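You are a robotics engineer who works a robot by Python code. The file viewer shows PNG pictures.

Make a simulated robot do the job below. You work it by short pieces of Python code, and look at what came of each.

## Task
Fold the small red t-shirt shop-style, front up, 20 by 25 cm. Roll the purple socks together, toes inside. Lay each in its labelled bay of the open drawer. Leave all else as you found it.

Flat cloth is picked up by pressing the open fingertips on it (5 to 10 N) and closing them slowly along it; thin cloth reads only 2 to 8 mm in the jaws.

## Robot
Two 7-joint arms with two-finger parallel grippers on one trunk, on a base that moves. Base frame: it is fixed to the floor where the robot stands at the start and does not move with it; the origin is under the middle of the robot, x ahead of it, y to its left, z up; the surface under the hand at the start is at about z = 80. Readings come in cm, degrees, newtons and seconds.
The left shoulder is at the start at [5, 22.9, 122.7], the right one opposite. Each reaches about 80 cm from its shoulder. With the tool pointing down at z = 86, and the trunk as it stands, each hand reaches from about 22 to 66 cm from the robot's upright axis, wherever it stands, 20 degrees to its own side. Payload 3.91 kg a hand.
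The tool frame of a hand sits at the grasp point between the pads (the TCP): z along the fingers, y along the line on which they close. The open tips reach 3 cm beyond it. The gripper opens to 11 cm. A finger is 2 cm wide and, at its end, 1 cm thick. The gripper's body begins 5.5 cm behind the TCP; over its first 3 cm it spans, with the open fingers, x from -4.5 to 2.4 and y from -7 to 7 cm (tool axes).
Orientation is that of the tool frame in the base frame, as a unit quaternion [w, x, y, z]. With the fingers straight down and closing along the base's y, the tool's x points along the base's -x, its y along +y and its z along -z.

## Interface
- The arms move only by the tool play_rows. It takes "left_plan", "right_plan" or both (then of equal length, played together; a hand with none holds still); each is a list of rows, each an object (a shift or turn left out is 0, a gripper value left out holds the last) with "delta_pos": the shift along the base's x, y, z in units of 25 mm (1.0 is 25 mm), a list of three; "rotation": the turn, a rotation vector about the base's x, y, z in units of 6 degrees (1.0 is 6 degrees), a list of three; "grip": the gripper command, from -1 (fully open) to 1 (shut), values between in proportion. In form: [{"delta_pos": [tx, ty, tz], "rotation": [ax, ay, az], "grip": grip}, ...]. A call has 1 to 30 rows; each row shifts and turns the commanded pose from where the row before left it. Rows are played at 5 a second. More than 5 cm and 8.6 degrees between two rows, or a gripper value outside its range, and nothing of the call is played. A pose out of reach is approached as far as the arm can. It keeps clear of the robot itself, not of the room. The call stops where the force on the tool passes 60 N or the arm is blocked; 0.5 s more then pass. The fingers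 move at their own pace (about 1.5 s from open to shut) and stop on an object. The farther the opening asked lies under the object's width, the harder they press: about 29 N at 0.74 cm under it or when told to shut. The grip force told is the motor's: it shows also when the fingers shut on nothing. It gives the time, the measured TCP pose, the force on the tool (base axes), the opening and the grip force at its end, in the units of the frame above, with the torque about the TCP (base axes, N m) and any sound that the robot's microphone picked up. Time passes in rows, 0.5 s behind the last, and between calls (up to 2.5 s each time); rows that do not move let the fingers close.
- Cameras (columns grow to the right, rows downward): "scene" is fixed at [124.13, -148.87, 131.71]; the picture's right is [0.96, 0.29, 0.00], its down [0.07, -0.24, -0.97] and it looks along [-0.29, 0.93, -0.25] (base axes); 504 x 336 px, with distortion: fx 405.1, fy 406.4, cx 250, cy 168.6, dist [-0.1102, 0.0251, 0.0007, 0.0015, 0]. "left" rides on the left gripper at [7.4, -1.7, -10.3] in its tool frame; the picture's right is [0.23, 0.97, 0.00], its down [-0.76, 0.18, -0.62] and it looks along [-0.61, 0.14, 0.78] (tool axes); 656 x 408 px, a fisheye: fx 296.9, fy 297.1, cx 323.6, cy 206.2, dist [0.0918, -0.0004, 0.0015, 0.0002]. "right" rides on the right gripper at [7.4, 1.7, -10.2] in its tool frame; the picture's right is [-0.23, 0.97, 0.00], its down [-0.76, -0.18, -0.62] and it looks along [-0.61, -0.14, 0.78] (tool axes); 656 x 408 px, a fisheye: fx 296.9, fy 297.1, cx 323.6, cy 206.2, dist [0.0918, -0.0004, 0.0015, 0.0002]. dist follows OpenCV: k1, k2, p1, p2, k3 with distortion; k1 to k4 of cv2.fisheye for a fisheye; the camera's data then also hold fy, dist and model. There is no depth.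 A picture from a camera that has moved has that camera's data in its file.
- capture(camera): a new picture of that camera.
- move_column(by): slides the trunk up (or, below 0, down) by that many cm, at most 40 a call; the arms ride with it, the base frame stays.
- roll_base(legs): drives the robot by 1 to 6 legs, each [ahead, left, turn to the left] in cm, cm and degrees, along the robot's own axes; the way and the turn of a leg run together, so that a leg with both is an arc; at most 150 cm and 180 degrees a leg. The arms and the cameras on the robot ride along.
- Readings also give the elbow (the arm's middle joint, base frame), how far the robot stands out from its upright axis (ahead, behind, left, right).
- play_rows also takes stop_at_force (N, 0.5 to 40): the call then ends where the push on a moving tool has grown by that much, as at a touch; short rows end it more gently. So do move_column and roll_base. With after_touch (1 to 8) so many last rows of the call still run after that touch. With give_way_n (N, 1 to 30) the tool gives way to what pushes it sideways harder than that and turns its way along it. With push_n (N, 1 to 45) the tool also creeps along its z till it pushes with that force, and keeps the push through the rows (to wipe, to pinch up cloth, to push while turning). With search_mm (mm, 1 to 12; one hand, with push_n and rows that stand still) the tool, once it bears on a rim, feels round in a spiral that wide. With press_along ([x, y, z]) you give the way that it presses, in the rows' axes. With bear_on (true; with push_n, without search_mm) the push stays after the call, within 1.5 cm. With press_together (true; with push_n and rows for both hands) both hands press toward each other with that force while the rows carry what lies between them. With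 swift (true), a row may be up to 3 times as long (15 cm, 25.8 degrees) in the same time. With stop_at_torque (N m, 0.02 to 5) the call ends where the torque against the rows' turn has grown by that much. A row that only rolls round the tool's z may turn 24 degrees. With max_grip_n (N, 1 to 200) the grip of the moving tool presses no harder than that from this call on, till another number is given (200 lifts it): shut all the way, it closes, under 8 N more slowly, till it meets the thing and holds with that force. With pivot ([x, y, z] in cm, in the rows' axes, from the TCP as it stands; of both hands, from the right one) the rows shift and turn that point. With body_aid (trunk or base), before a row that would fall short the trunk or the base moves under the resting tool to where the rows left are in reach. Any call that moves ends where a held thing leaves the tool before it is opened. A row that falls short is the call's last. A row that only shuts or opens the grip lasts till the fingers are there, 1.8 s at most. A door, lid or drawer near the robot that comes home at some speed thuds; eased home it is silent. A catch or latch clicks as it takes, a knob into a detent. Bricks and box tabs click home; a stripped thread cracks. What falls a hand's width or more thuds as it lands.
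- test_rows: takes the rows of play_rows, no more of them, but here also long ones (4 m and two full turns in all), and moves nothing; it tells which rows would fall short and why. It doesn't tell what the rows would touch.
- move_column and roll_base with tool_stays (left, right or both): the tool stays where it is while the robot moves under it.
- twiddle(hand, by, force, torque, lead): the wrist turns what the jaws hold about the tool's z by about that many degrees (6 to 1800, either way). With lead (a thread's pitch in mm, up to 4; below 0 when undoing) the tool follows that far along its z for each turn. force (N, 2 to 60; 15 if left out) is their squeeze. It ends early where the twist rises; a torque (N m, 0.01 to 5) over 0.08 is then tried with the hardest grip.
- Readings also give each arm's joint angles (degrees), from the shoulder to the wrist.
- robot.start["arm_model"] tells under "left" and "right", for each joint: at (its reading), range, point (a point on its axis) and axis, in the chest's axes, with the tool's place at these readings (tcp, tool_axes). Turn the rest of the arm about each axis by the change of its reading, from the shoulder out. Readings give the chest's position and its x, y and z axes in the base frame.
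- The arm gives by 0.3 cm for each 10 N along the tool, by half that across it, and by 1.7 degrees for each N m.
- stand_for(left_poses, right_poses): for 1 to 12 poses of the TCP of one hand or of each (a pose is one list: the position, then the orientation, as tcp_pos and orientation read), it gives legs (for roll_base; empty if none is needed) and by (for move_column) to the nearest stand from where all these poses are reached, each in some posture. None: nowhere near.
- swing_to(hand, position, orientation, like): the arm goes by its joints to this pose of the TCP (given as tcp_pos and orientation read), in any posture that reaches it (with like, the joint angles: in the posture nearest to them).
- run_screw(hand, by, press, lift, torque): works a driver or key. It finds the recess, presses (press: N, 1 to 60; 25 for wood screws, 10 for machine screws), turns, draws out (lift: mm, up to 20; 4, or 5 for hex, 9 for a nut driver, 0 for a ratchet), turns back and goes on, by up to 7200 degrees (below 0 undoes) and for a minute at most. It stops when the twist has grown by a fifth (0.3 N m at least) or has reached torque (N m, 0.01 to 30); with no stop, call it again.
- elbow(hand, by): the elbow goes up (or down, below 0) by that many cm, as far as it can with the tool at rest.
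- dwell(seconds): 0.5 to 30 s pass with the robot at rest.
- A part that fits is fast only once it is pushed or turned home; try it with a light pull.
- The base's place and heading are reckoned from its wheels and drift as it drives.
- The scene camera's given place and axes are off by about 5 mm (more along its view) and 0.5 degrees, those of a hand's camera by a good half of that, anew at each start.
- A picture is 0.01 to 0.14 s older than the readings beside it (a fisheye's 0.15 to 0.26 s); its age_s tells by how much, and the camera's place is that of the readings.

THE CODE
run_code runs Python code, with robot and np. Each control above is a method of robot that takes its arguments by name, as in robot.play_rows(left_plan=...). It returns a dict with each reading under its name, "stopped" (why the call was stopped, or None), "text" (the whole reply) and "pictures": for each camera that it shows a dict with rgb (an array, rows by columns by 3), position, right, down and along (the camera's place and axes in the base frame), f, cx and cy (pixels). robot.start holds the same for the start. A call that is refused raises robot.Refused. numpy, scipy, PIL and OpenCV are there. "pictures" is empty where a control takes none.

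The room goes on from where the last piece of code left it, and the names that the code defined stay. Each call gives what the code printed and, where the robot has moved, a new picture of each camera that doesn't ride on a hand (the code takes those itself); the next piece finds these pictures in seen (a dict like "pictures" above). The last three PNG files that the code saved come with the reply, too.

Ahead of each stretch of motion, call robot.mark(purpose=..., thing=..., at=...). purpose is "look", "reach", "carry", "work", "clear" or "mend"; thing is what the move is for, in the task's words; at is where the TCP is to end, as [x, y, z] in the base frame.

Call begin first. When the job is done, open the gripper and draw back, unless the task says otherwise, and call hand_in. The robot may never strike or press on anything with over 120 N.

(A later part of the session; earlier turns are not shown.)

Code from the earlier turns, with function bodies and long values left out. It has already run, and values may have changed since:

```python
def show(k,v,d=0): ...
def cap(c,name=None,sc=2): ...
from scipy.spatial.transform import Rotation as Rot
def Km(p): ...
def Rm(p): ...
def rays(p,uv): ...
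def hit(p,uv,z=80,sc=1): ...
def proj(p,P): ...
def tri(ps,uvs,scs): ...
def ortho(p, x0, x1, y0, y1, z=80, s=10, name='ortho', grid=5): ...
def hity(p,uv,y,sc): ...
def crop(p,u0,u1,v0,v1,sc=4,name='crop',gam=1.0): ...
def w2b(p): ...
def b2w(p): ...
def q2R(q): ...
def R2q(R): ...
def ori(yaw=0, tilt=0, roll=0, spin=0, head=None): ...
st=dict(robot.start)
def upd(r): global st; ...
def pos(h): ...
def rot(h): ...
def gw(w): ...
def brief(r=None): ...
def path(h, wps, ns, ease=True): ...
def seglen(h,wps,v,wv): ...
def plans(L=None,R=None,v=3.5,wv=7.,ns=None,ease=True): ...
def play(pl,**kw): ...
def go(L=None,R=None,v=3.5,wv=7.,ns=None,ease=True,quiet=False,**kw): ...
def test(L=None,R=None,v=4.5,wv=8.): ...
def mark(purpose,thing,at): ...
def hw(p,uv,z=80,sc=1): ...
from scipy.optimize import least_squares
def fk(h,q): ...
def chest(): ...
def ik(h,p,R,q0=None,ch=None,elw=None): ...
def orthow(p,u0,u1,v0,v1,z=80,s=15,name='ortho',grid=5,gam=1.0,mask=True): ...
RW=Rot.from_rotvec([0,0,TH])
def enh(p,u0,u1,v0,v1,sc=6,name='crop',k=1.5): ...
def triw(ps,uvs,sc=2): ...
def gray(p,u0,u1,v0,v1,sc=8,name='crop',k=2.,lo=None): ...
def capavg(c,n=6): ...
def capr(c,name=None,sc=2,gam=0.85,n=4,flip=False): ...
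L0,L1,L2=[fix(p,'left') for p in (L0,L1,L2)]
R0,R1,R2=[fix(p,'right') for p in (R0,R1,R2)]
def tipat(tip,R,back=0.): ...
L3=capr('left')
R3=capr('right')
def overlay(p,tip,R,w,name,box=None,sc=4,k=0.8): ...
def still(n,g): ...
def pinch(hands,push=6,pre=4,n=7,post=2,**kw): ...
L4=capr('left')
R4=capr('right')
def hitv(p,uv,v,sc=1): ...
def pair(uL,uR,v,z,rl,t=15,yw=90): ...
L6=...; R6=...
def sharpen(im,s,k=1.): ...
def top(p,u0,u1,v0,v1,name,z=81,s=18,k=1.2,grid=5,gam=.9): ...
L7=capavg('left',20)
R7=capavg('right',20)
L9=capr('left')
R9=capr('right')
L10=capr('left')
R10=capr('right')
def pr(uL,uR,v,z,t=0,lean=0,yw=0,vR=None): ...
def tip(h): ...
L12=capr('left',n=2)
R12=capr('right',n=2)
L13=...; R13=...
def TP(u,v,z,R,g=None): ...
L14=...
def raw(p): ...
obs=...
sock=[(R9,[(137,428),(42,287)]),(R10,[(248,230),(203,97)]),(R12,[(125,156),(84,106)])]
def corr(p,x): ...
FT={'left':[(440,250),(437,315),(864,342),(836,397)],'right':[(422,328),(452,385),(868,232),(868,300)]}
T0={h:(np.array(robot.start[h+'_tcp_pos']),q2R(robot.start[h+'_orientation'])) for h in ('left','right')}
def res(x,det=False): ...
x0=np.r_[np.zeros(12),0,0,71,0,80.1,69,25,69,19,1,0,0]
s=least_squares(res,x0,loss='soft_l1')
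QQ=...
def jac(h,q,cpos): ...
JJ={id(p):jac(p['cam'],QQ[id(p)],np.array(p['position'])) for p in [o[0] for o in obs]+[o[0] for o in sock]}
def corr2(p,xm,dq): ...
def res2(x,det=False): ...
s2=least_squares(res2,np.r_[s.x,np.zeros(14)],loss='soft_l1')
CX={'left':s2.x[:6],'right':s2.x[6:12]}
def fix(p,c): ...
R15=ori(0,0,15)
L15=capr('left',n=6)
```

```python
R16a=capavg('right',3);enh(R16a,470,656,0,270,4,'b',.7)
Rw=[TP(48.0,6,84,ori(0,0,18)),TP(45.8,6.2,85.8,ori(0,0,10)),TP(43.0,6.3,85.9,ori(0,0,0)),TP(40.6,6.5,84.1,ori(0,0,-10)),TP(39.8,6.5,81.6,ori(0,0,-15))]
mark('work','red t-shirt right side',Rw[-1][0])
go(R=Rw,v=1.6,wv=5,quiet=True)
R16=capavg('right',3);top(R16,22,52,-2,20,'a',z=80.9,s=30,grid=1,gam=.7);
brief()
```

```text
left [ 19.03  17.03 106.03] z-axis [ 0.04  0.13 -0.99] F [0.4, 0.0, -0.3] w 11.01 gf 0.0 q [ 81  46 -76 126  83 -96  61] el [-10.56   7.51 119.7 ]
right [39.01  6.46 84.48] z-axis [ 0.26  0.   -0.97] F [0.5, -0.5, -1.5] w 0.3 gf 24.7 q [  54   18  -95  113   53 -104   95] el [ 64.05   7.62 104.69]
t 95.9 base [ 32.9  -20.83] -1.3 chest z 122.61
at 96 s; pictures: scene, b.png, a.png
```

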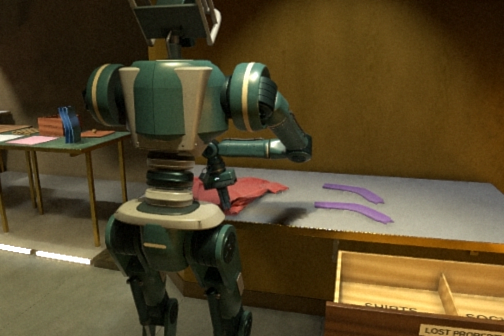

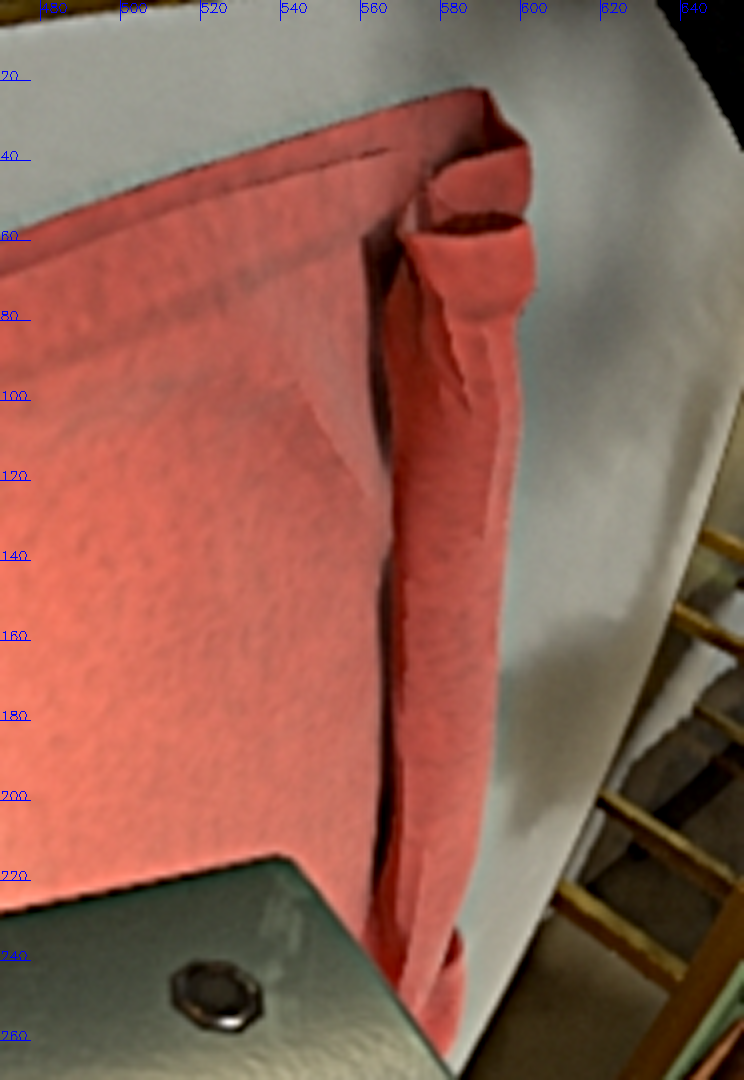

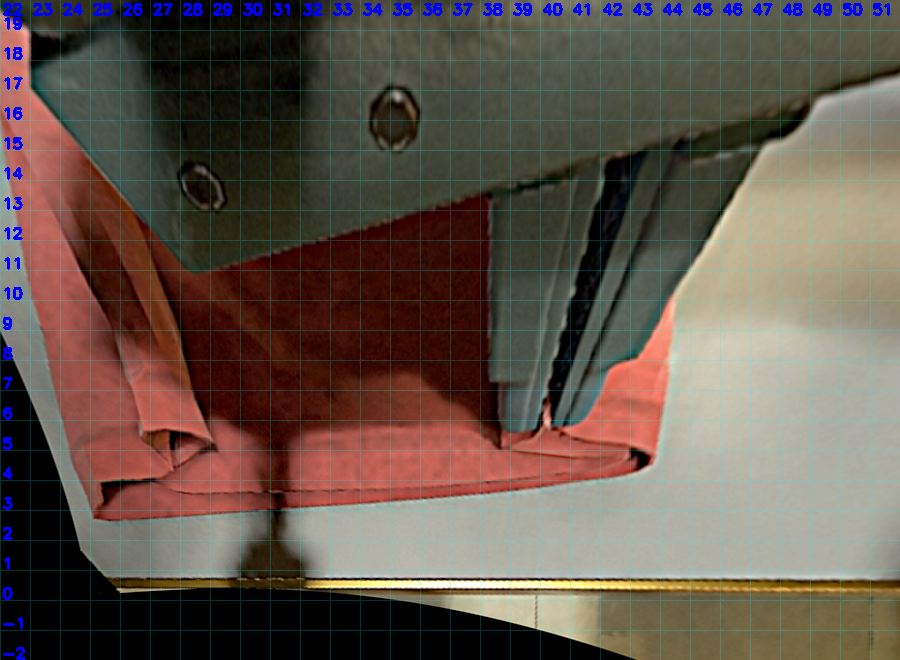

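```python
mark('clear','red t-shirt right side',[48,22,104])
go(R=[TP(39.3,6.5,82.1,ori(0,0,-15),gw(2.0))],ns=[3],quiet=True)
mark('reach','red t-shirt sleeves',[12,38,96])
go(R=[TP(38.8,7,87,ori(0,0,-10),gw(3)),([50,30,104],ori(25,5),-1)],L=[([17,21,105],ori(-18,8),-1),([11,35,97],ori(-20,0),-1)])
L17=capr('left',n=6);R17=capr('right',n=6);top(R17,10,64,14,58,'a',z=81.2);
```

```text
left [10.96 35.05 96.91] z-axis [ 0. -0. -1.] F [0.5, 0.1, -0.1] w 11.01 gf 0.0 q [ 77  36 -81  74  80 -88  18] el [ -6.09  10.4  117.11]
right [ 50.07  30.09 104.05] z-axis [-0.04  0.07 -1.  ] F [0.5, -1.3, -1.3] w 11.01 gf 0.0 q [ 82  37 -78  92  82 -93  28] el [ 73.42   9.02 119.4 ]
t 99.4 base [ 32.9  -20.83] -1.3 chest z 122.55
  > left joints allow a turn about the tool's z of: [190.0, -150.0]
  > right joints allow a turn about the tool's z of: [140.0, -200.0]
at 99 s; pictures: scene, left.png, right.png, a.png
```

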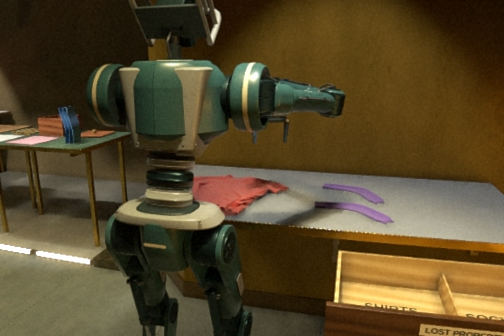

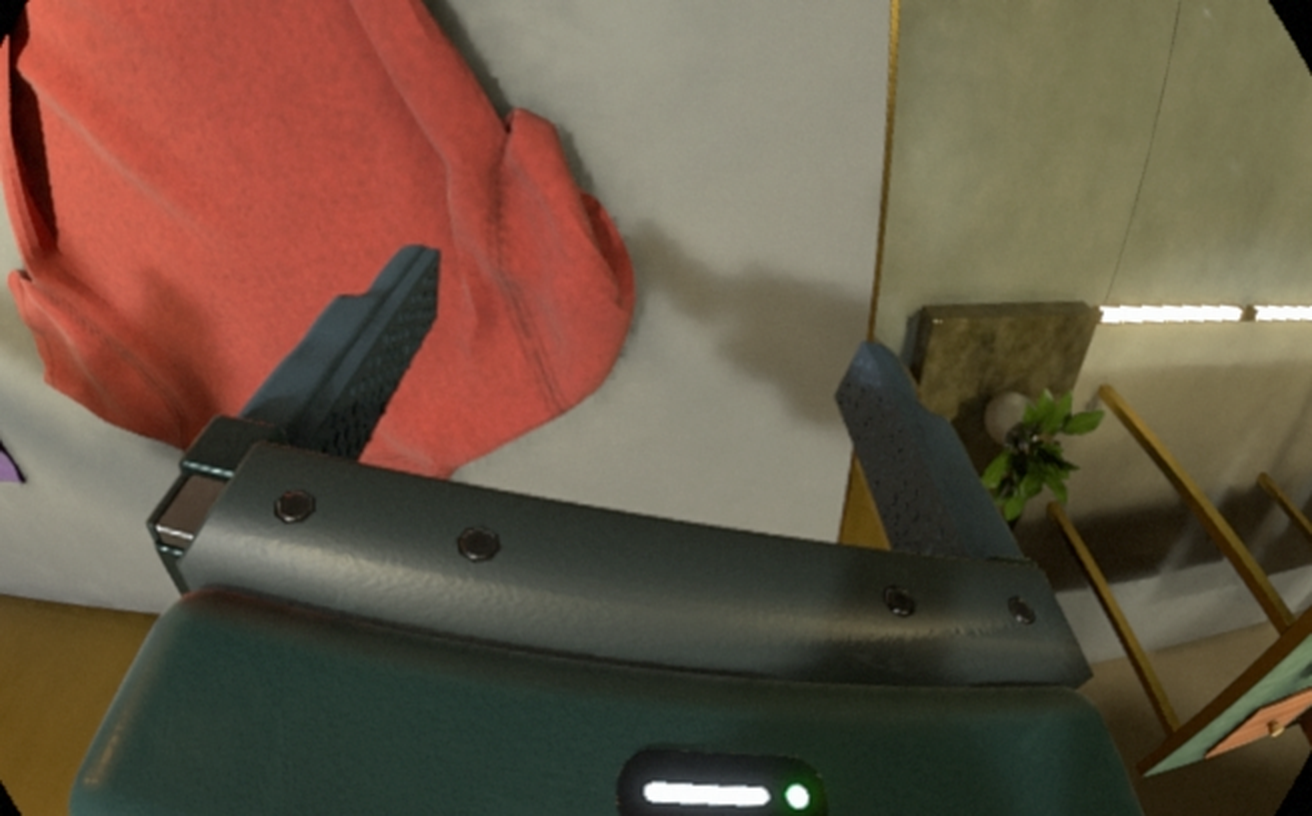

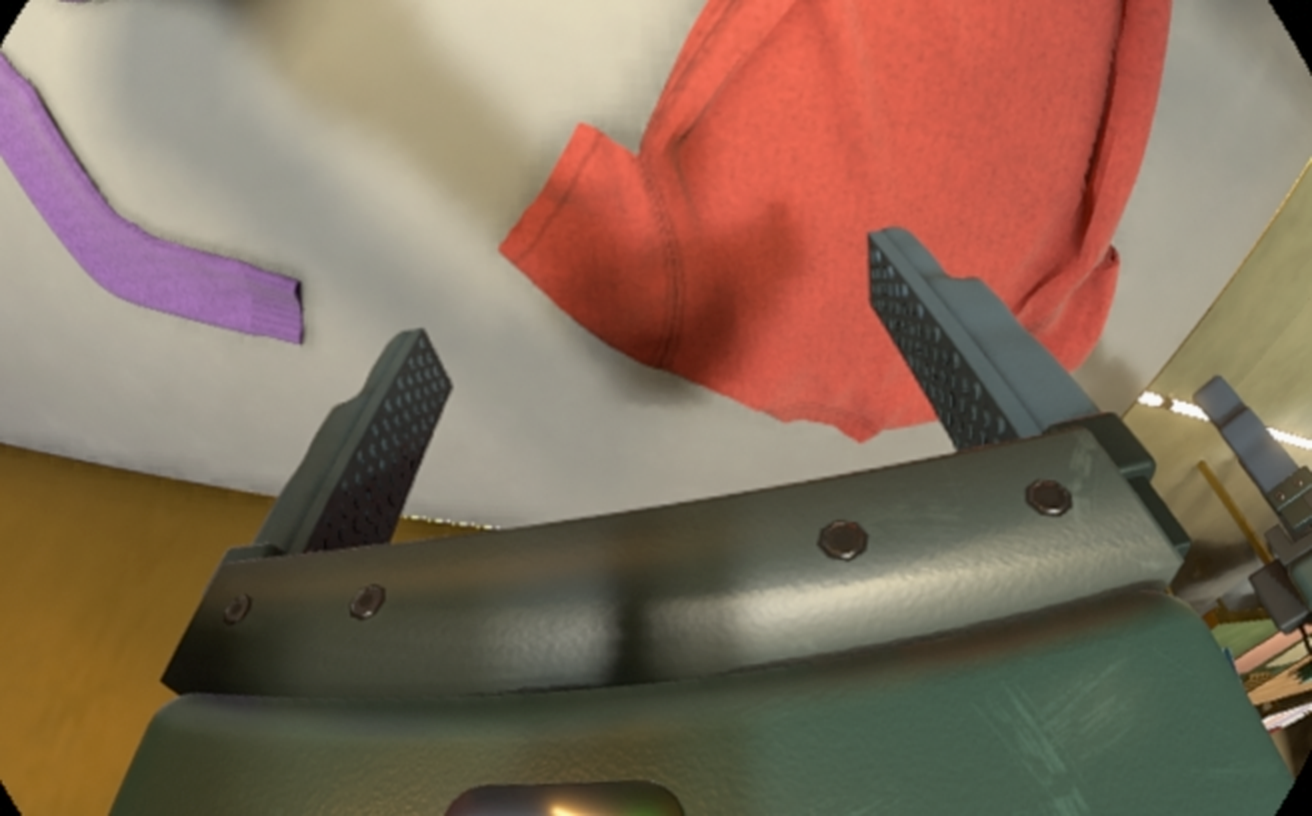

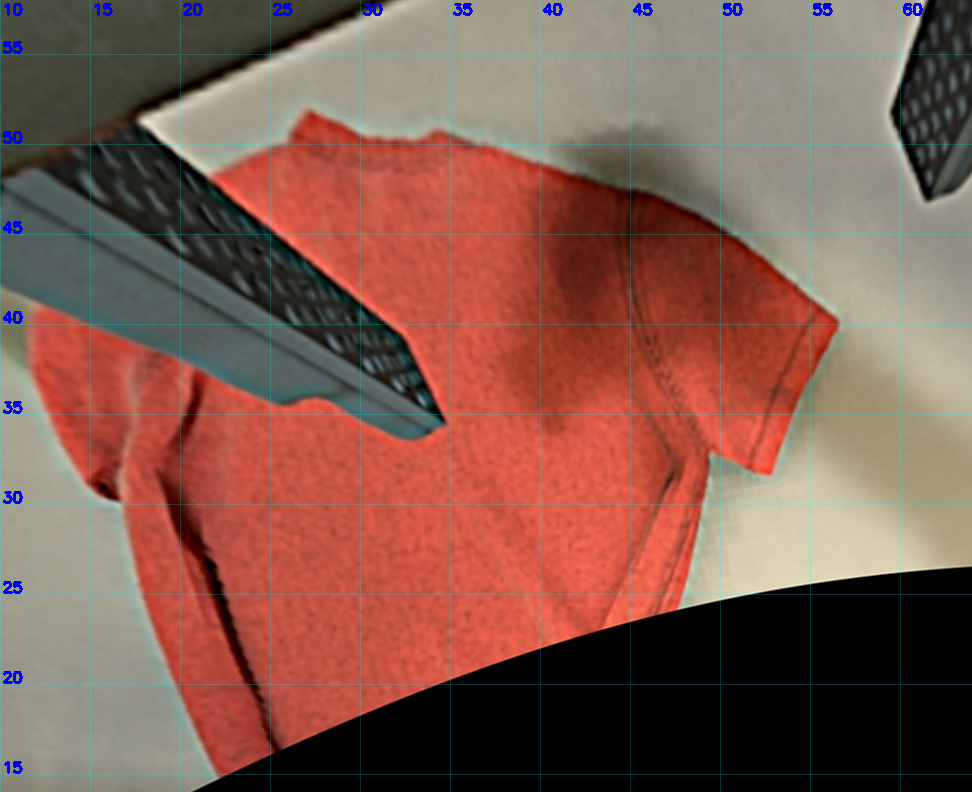

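```python
top(L17,6,36,24,56,'a',z=81.2,s=30,grid=2,k=1.5)
for n,(a,b) in dict(collar=((607,490),(862,441)),armpitL=((510,125),(1112,250)),rslvlow=((270,357),(583,124))).items():
    print(n,triw([L15,R17],[a,b]) if n!='armpitL' else triw([L17,R17],[a,b]))
print(triw([L17,R17],[(47,382),(500,248)]),triw([L17,R17],[(10,277),(583,124)]),triw([L17,L15],[(560,410),(708,450)]))
```

```text
collar (array([26.94, 51.98, 81.7 ]), [array([-2., -7.]), array([1., 7.])])
armpitL (array([16.64, 30.93, 81.74]), [array([ -2., -14.]), array([-4.,  7.])])
rslvlow (array([52.13, 32.06, 83.21]), [array([ -8., -10.]), array([ 5., 19.])])
(array([56.61, 40.67, 80.35]), [array([-1., -3.]), array([-1.,  2.])]) (array([52.62, 32.17, 80.82]), [array([-2., -5.]), array([-2.,  6.])]) (array([17.23, 45.99, 82.84]), [array([-2.,  2.]), array([ 1., -2.])])
at 99 s; pictures: a.png
```

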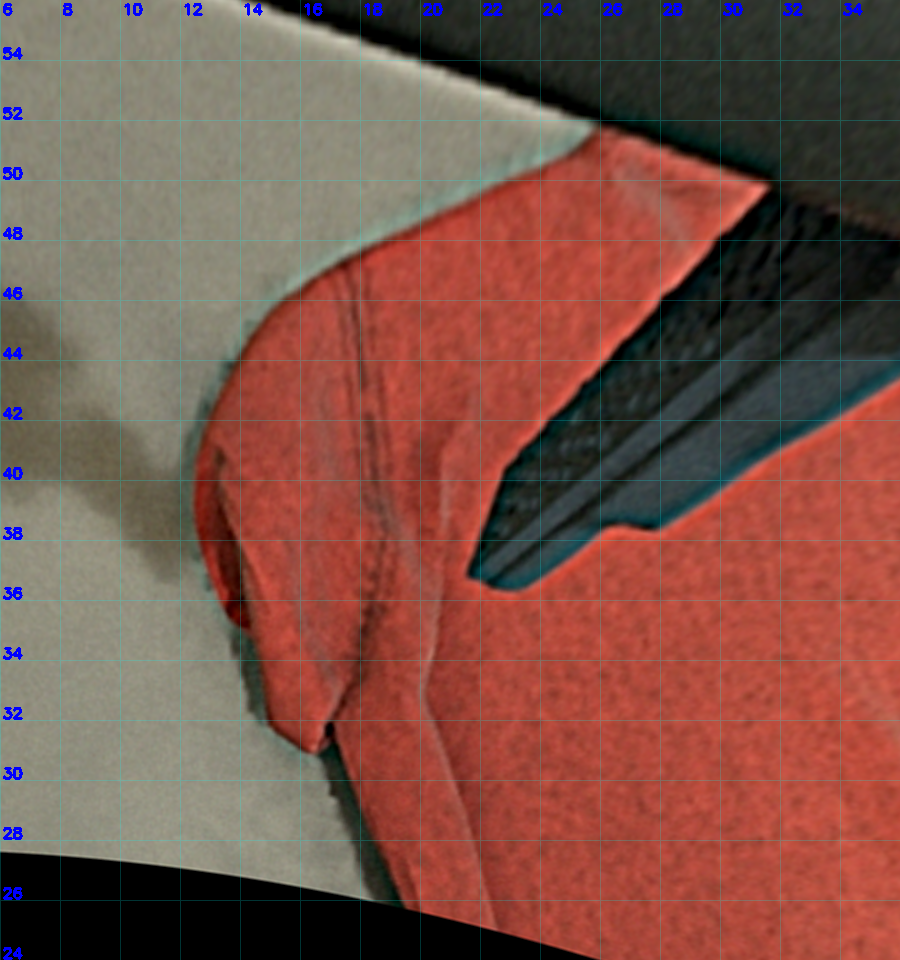

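```python
RR=ori(-22,3);tR=np.array([53.5,36.5,80])
mark('reach','red t-shirt right sleeve',tipat(tR,RR))
go(R=[(tipat(tR,RR,6),RR,gw(3.8)),(tipat(tR,RR,2.5),RR,gw(3.8))],v=3,quiet=True)
R18=capavg('right',3);overlay(R18,tR,RR,3.8,'a');brief()
```

```text
left [10.98 35.03 96.94] z-axis [ 0. -0. -1.] F [0.6, -0.1, -0.3] w 11.01 gf 0.1 q [ 77  36 -81  74  80 -88  19] el [ -6.13  10.29 117.11]
right [53.37 36.22 85.38] z-axis [ 0.03  0.04 -1.  ] F [0.5, -0.1, -1.3] w 3.78 gf 0.1 q [ 67  25 -82  60  70 -76  56] el [ 67.58  10.13 111.4 ]
t 101.6 base [ 32.9  -20.83] -1.3 chest z 122.66
at 102 s; pictures: scene, a.png
```

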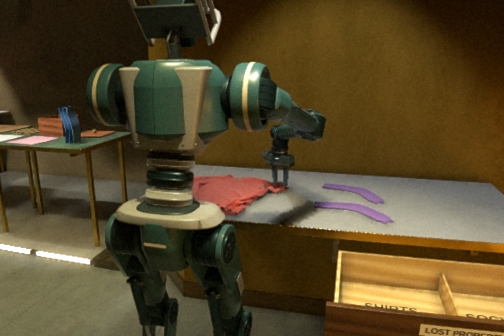

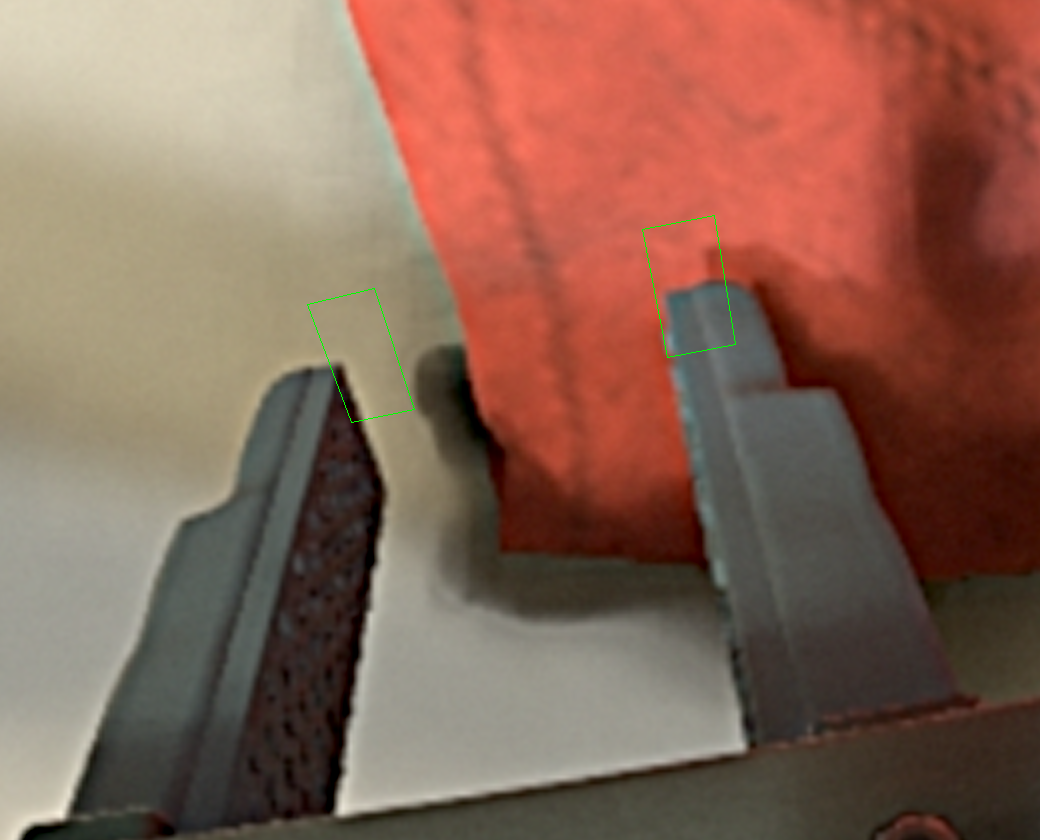

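```python
tR=np.array([53.0,36.2,80])
go(R=[(tipat(tR,RR,0.7),RR)],ns=[3],quiet=True)
pinch(['right'],push=6,pre=2,n=3,post=2)
Rw=[TP(52.7,36.2,81.5,ori(-20,3,3)),TP(51,36.1,85,ori(-14,5,5)),TP(46.8,35.8,88.3,ori(-3,8,0)),TP(41,35.5,88.8,ori(10,12,-6)),TP(35.8,35.1,86,ori(22,15,-10)),TP(33.2,34.9,82.2,ori(28,15,-12))]
r=test(None,Rw)
if 'every row' in r['text'] and st['right_gripper_width']>0.12:
    mark('work','red t-shirt right sleeve',Rw[-1][0])
    go(R=Rw,v=2.0,wv=6)
    L19=capr('left',n=4);R19=capr('right',n=4);top(L19,10,56,18,56,'a',z=81.5);
```

```text
left [10.95 34.98 96.99] z-axis [ 0.01 -0.   -1.  ] F [0.2, -0.5, -0.4] w 11.01 gf 0.0 q [ 77  36 -81  74  80 -88  19] el [ -6.13  10.29 117.11]
right [52.82 36.17 82.9 ] z-axis [ 0.02  0.05 -1.  ] F [-0.2, -0.2, 6.1] w 0.39 gf 8.8 q [ 64  23 -82  56  69 -73  56] el [ 66.56  10.   110.2 ]
t 113.4 base [ 32.9  -20.83] -1.3 chest z 122.66
  > right joints allow a turn about the tool's z of: [120.0, -230.0]
every row is in reach
left [11.   35.01 96.97] z-axis [ 0. -0. -1.] F [0.7, -0.3, -0.3] w 11.01 gf 0.1 q [ 77  36 -81  74  80 -88  19] el [ -6.11  10.29 117.19]
right [33.17 33.84 84.71] z-axis [ 0.06  0.33 -0.94] F [-0.6, -1.2, -0.9] w 0.36 gf 7.7 q [ 68   4 -95  64  53 -70  38] el [ 56.49  12.42 110.9 ]
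t 116.9 base [ 32.9  -20.83] -1.3 chest z 122.69
  > right joints allow a turn about the tool's z of: [170.0, -220.0]
at 117 s; pictures: scene, left.png, right.png, a.png
```

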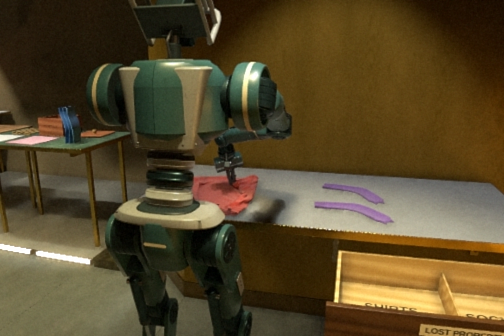

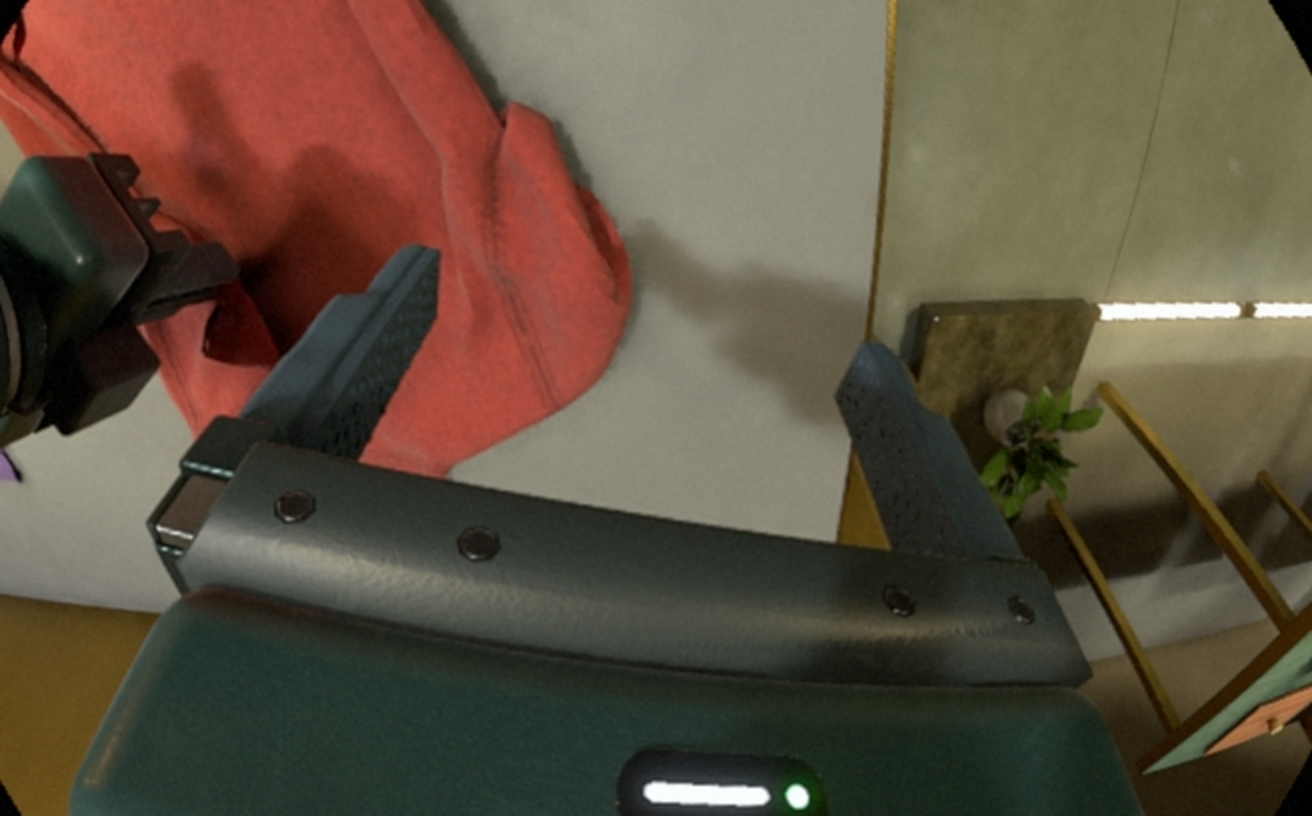

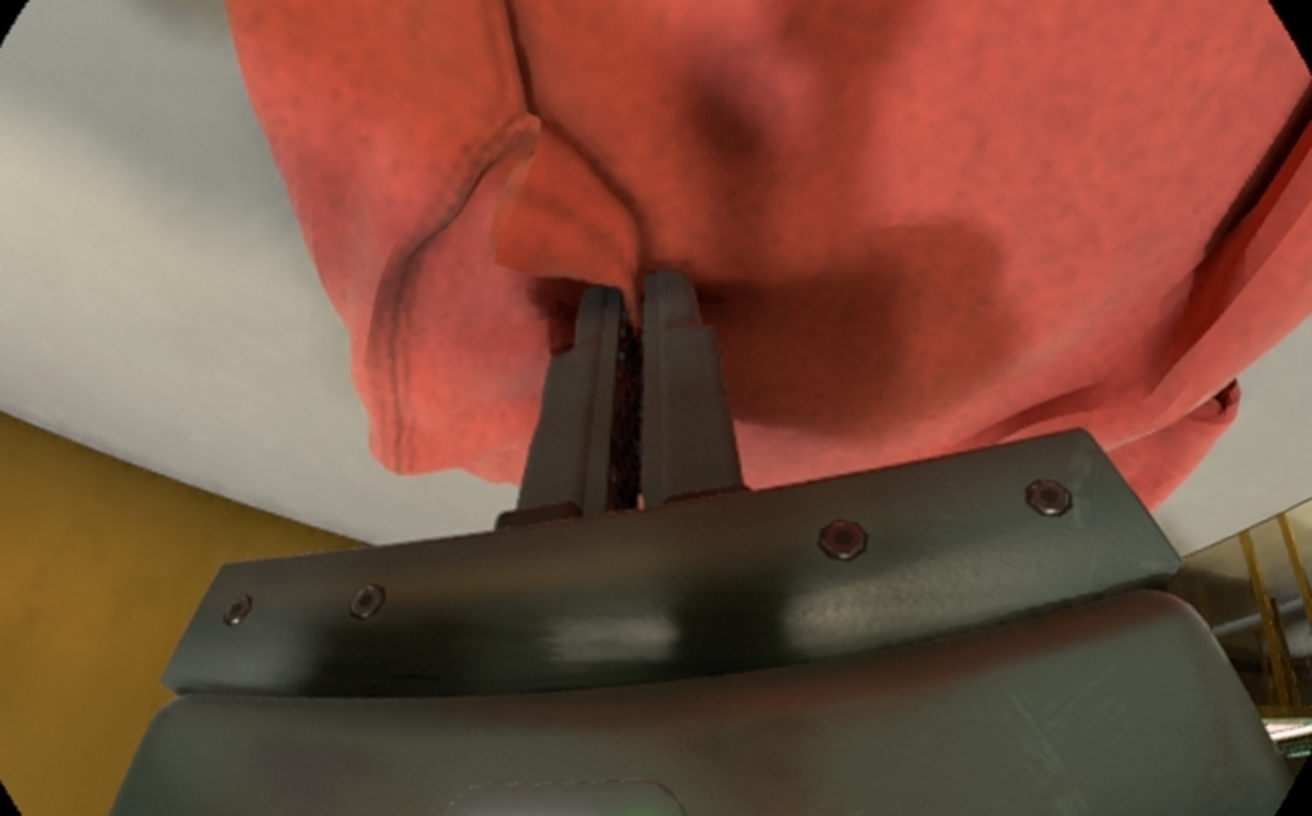

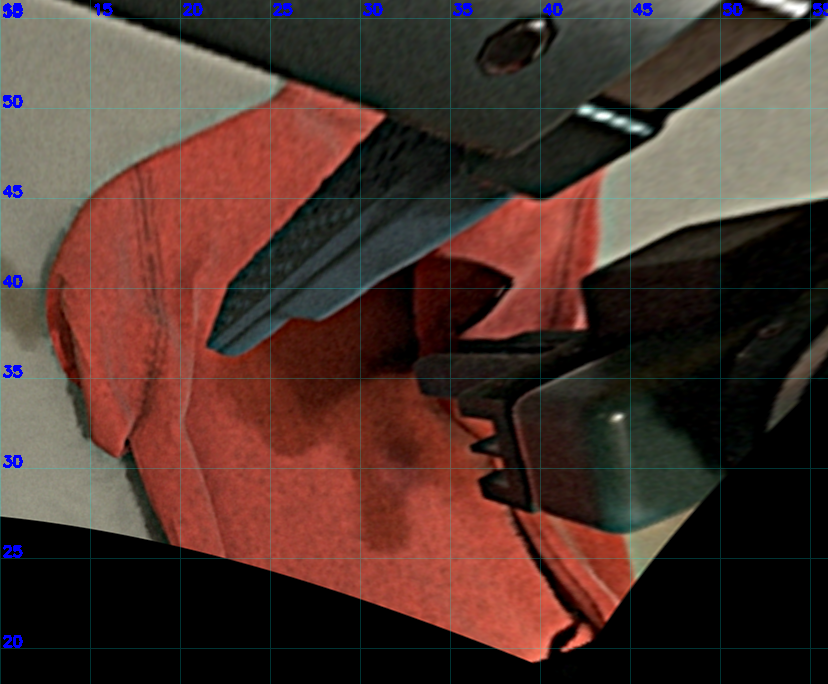

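```python
top(R19,24,50,20,54,'a',z=81.0,s=30,grid=1)
print(hw(R19,[(226,2),(290,200),(350,330),(372,450),(400,473)],81.2,2))
print(hw(L19,[(18,150),(162,372),(192,435)],81.5,2))
S19=capavg('scene',6);top(S19,15,60,0,60,'b',z=81,s=14,k=.5);
```

```text
[[43.99 29.43 81.2 ]
 [43.29 34.8  81.2 ]
 [42.22 39.97 81.2 ]
 [42.69 48.86 81.2 ]
 [41.5  50.56 81.2 ]]
[[44.93 25.75 81.5 ]
 [42.64 41.16 81.5 ]
 [43.5  46.28 81.5 ]]
at 117 s; pictures: a.png, b.png
```

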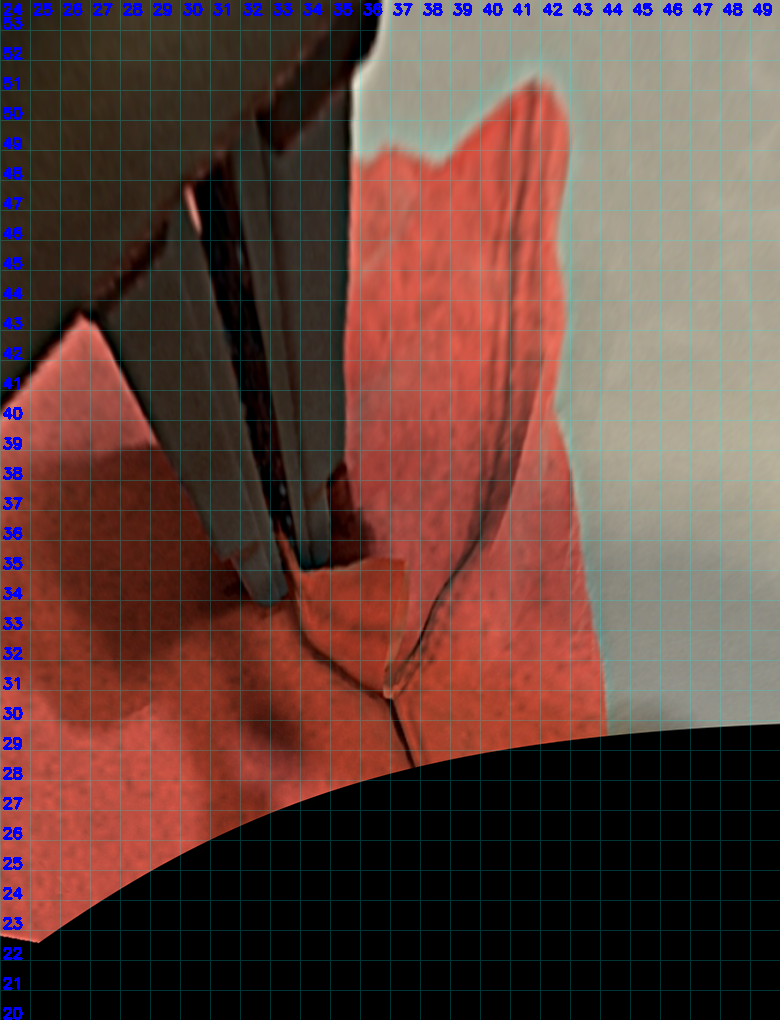

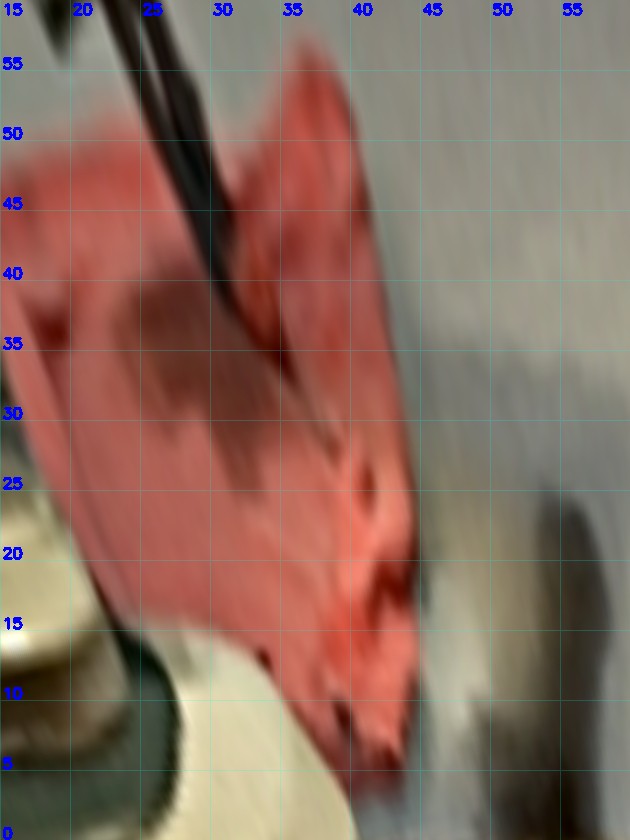

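```python
Ra=ori(22,17,-12)
Rw=[TP(30.9,34.7,82.2,Ra)]
mark('work','red t-shirt right sleeve',Rw[-1][0])
go(R=Rw,ns=[4],quiet=True)
go(R=[TP(30.2,34.6,82.1,Ra,gw(2.0))],ns=[3],quiet=True)
mark('clear','red t-shirt right sleeve',[44,28,104])
Rw=[TP(27.0,34.5,82.1,Ra,gw(2.0)),TP(26.5,34.3,86,Ra,gw(2.5)),TP(30,33,92,ori(30,12,-5),gw(5)),([45,30,104],ori(62,5),-1)]
test(None,Rw)
go(R=Rw,ns=[4,2,2,6])
R20=capr('right',n=6);L20=capavg('left',4);top(R20,8,52,0,56,'a',z=81.5);
```

```text
every row is in reach
left [10.98 35.01 96.95] z-axis [ 0.01 -0.   -1.  ] F [0.4, 0.2, 0.0] w 11.01 gf 0.0 q [ 77  36 -81  74  80 -88  19] el [ -6.11  10.31 117.1 ]
right [ 45.02  30.02 104.03] z-axis [-0.08  0.03 -1.  ] F [0.9, -1.5, -1.6] w 10.98 gf 0.0 q [ 82  30 -78  88  84 -93  -6] el [ 70.03  11.01 119.1 ]
t 122.7 base [ 32.9  -20.83] -1.3 chest z 122.63
  > right joints allow a turn about the tool's z of: [180.0, -160.0]
at 123 s; pictures: scene, right.png, a.png
```

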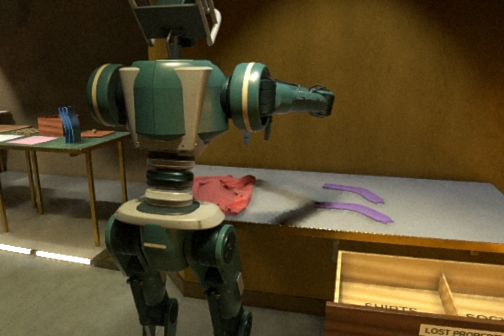

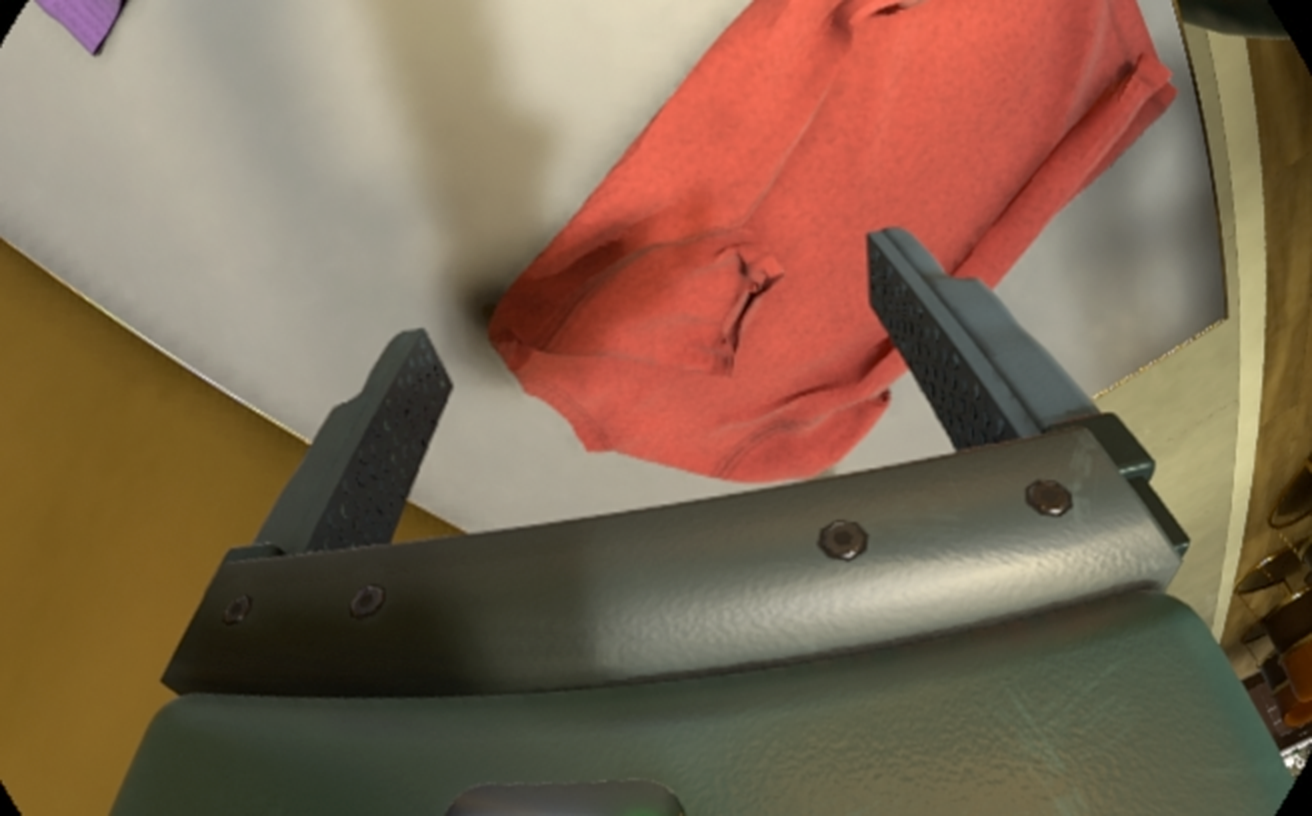

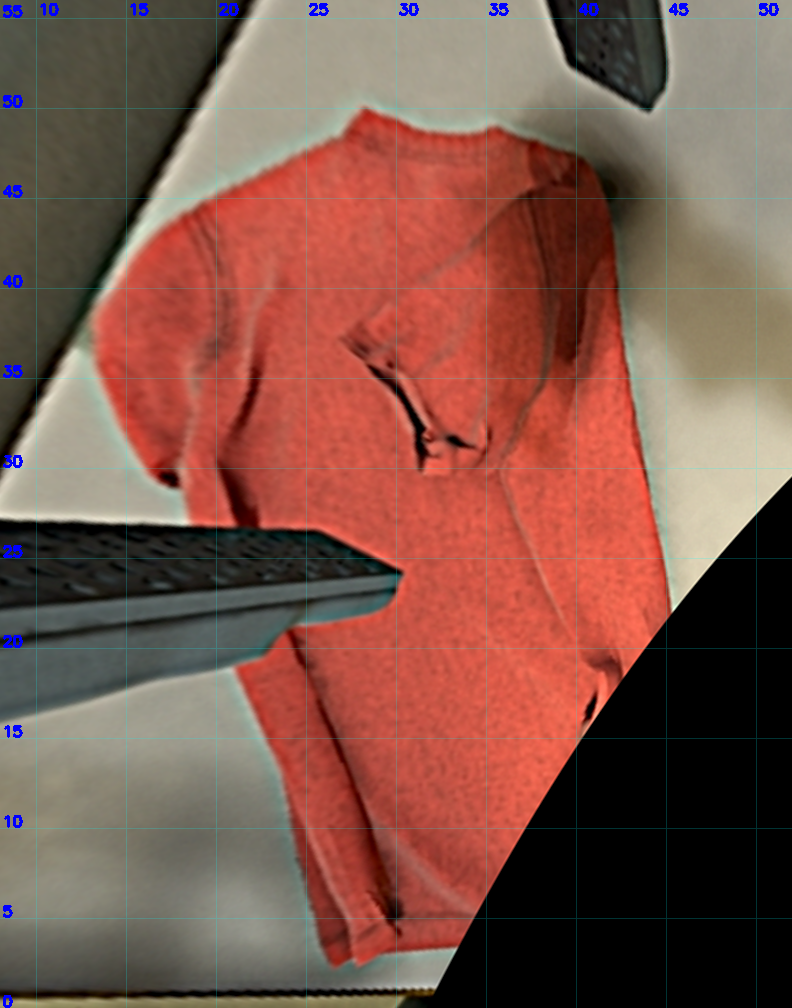

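```python
RL=ori(12,5);tL=np.array([14.3,37.6,80])
mark('reach','red t-shirt left sleeve',tipat(tL,RL))
go(L=[(tipat(tL,RL,8),RL,gw(4.8)),(tipat(tL,RL,4),RL,gw(4.8))],v=3,quiet=True)
L21=capavg('left',3);overlay(L21,tL,RL,4.8,'a');top(L21,6,30,26,50,'b',z=81.2,s=30,grid=1);brief()
```

```text
left [14.44 37.01 86.91] z-axis [-0.02  0.08 -1.  ] F [0.3, -1.3, 0.2] w 4.77 gf 0.0 q [ 68  27 -83  64  70 -76  51] el [ -1.75  11.16 112.3 ]
right [ 44.97  30.05 104.  ] z-axis [-0.08  0.03 -1.  ] F [0.8, -1.5, -1.3] w 10.98 gf 0.1 q [ 82  30 -78  88  83 -93  -6] el [ 69.92  11.13 119.11]
t 124.6 base [ 32.9  -20.83] -1.3 chest z 122.76
at 125 s; pictures: scene, a.png, b.png
```

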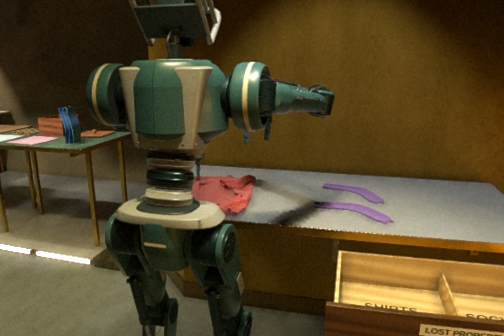

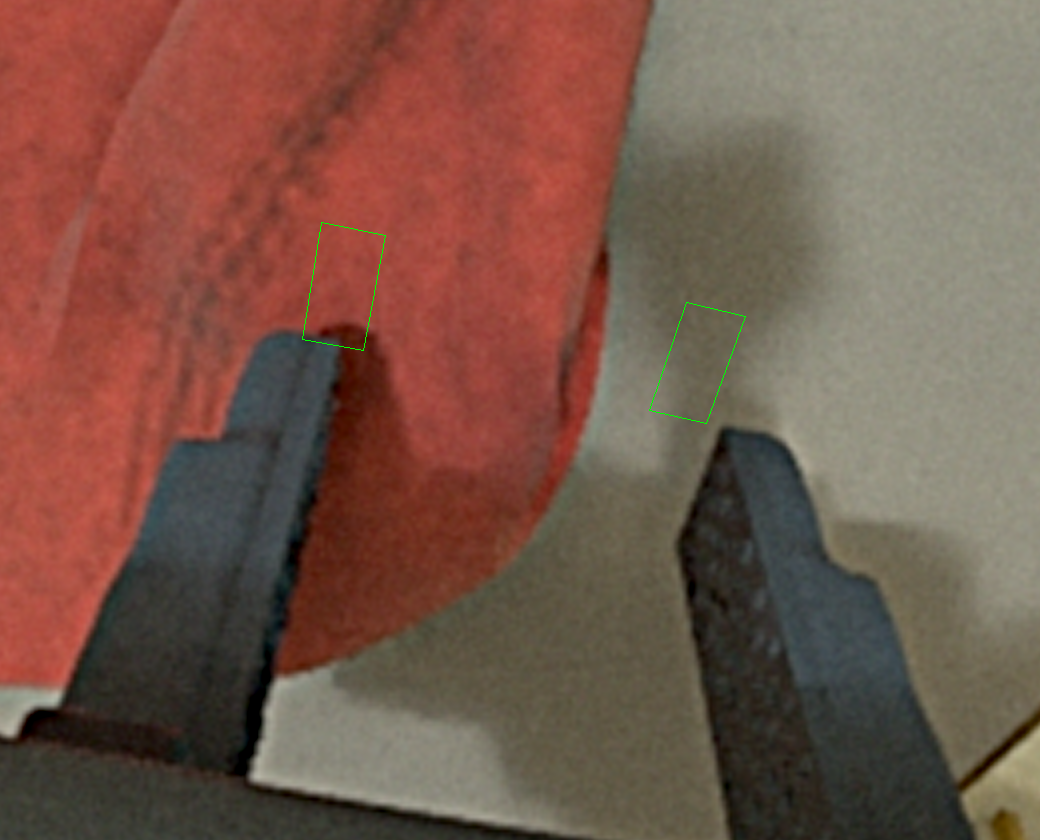

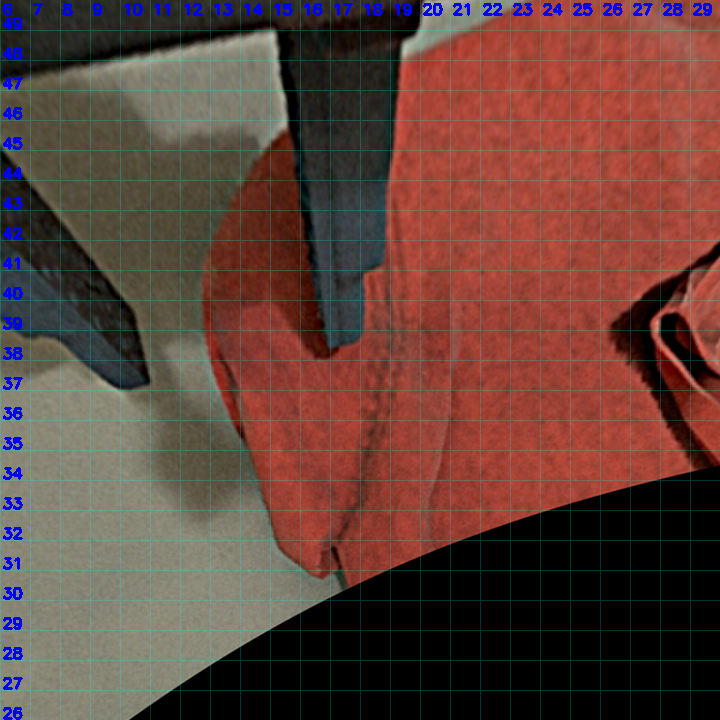

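```python
tL=np.array([14.3,37.7,80])
go(L=[(tipat(tL,RL,1.0),RL,gw(4.3))],ns=[3],quiet=True)
pinch(['left'],push=6,pre=2,n=3,post=2)
Lw=[TP(14.5,37.7,81.6,ori(11,5,-3)),TP(16,37.8,85,ori(8,7,-3)),TP(19.5,38,87.3,ori(4,10,2)),TP(24,38.3,87.4,ori(0,13,8)),TP(28,38.5,85,ori(-3,16,12)),TP(29.8,38.6,82.8,ori(-5,17,14))]
r=test(Lw)
if 'every row' in r['text'] and st['left_gripper_width']>0.12:
    mark('work','red t-shirt left sleeve',Lw[-1][0])
    go(L=Lw,v=1.8,wv=6)
    L22=capr('left',n=4);R22=capavg('right',4);top(L22,12,46,20,54,'a',z=81.3,s=26,grid=1);top(R22,8,52,0,56,'b',z=81.5);
```

```text
left [14.48 37.42 83.86] z-axis [-0.01  0.09 -1.  ] F [1.3, -0.8, 6.2] w 0.63 gf 8.5 q [ 65  24 -83  58  69 -72  48] el [ -0.46  11.09 110.81]
right [ 45.    30.   104.03] z-axis [-0.08  0.03 -1.  ] F [0.8, -1.4, -1.4] w 10.98 gf 0.0 q [ 82  30 -78  88  83 -93  -6] el [ 69.92  11.13 119.11]
t 132.7 base [ 32.9  -20.83] -1.3 chest z 122.75
  > left joints allow a turn about the tool's z of: [220.0, -130.0]
every row is in reach
left [30.31 37.58 85.35] z-axis [-0.21  0.31 -0.93] F [0.1, -0.6, 0.0] w 0.48 gf 29.2 q [ 69   1 -93  51  52 -75  53] el [ 12.18  13.26 111.48]
right [ 44.97  30.04 104.02] z-axis [-0.08  0.03 -1.  ] F [1.1, -1.4, -1.4] w 10.98 gf 0.1 q [ 82  30 -78  88  83 -93  -6] el [ 69.93  11.14 119.21]
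t 135.7 base [ 32.89 -20.83] -1.3 chest z 122.79
  > left joints allow a turn about the tool's z of: [230.0, -150.0]
at 136 s; pictures: scene, left.png, a.png, b.png
```

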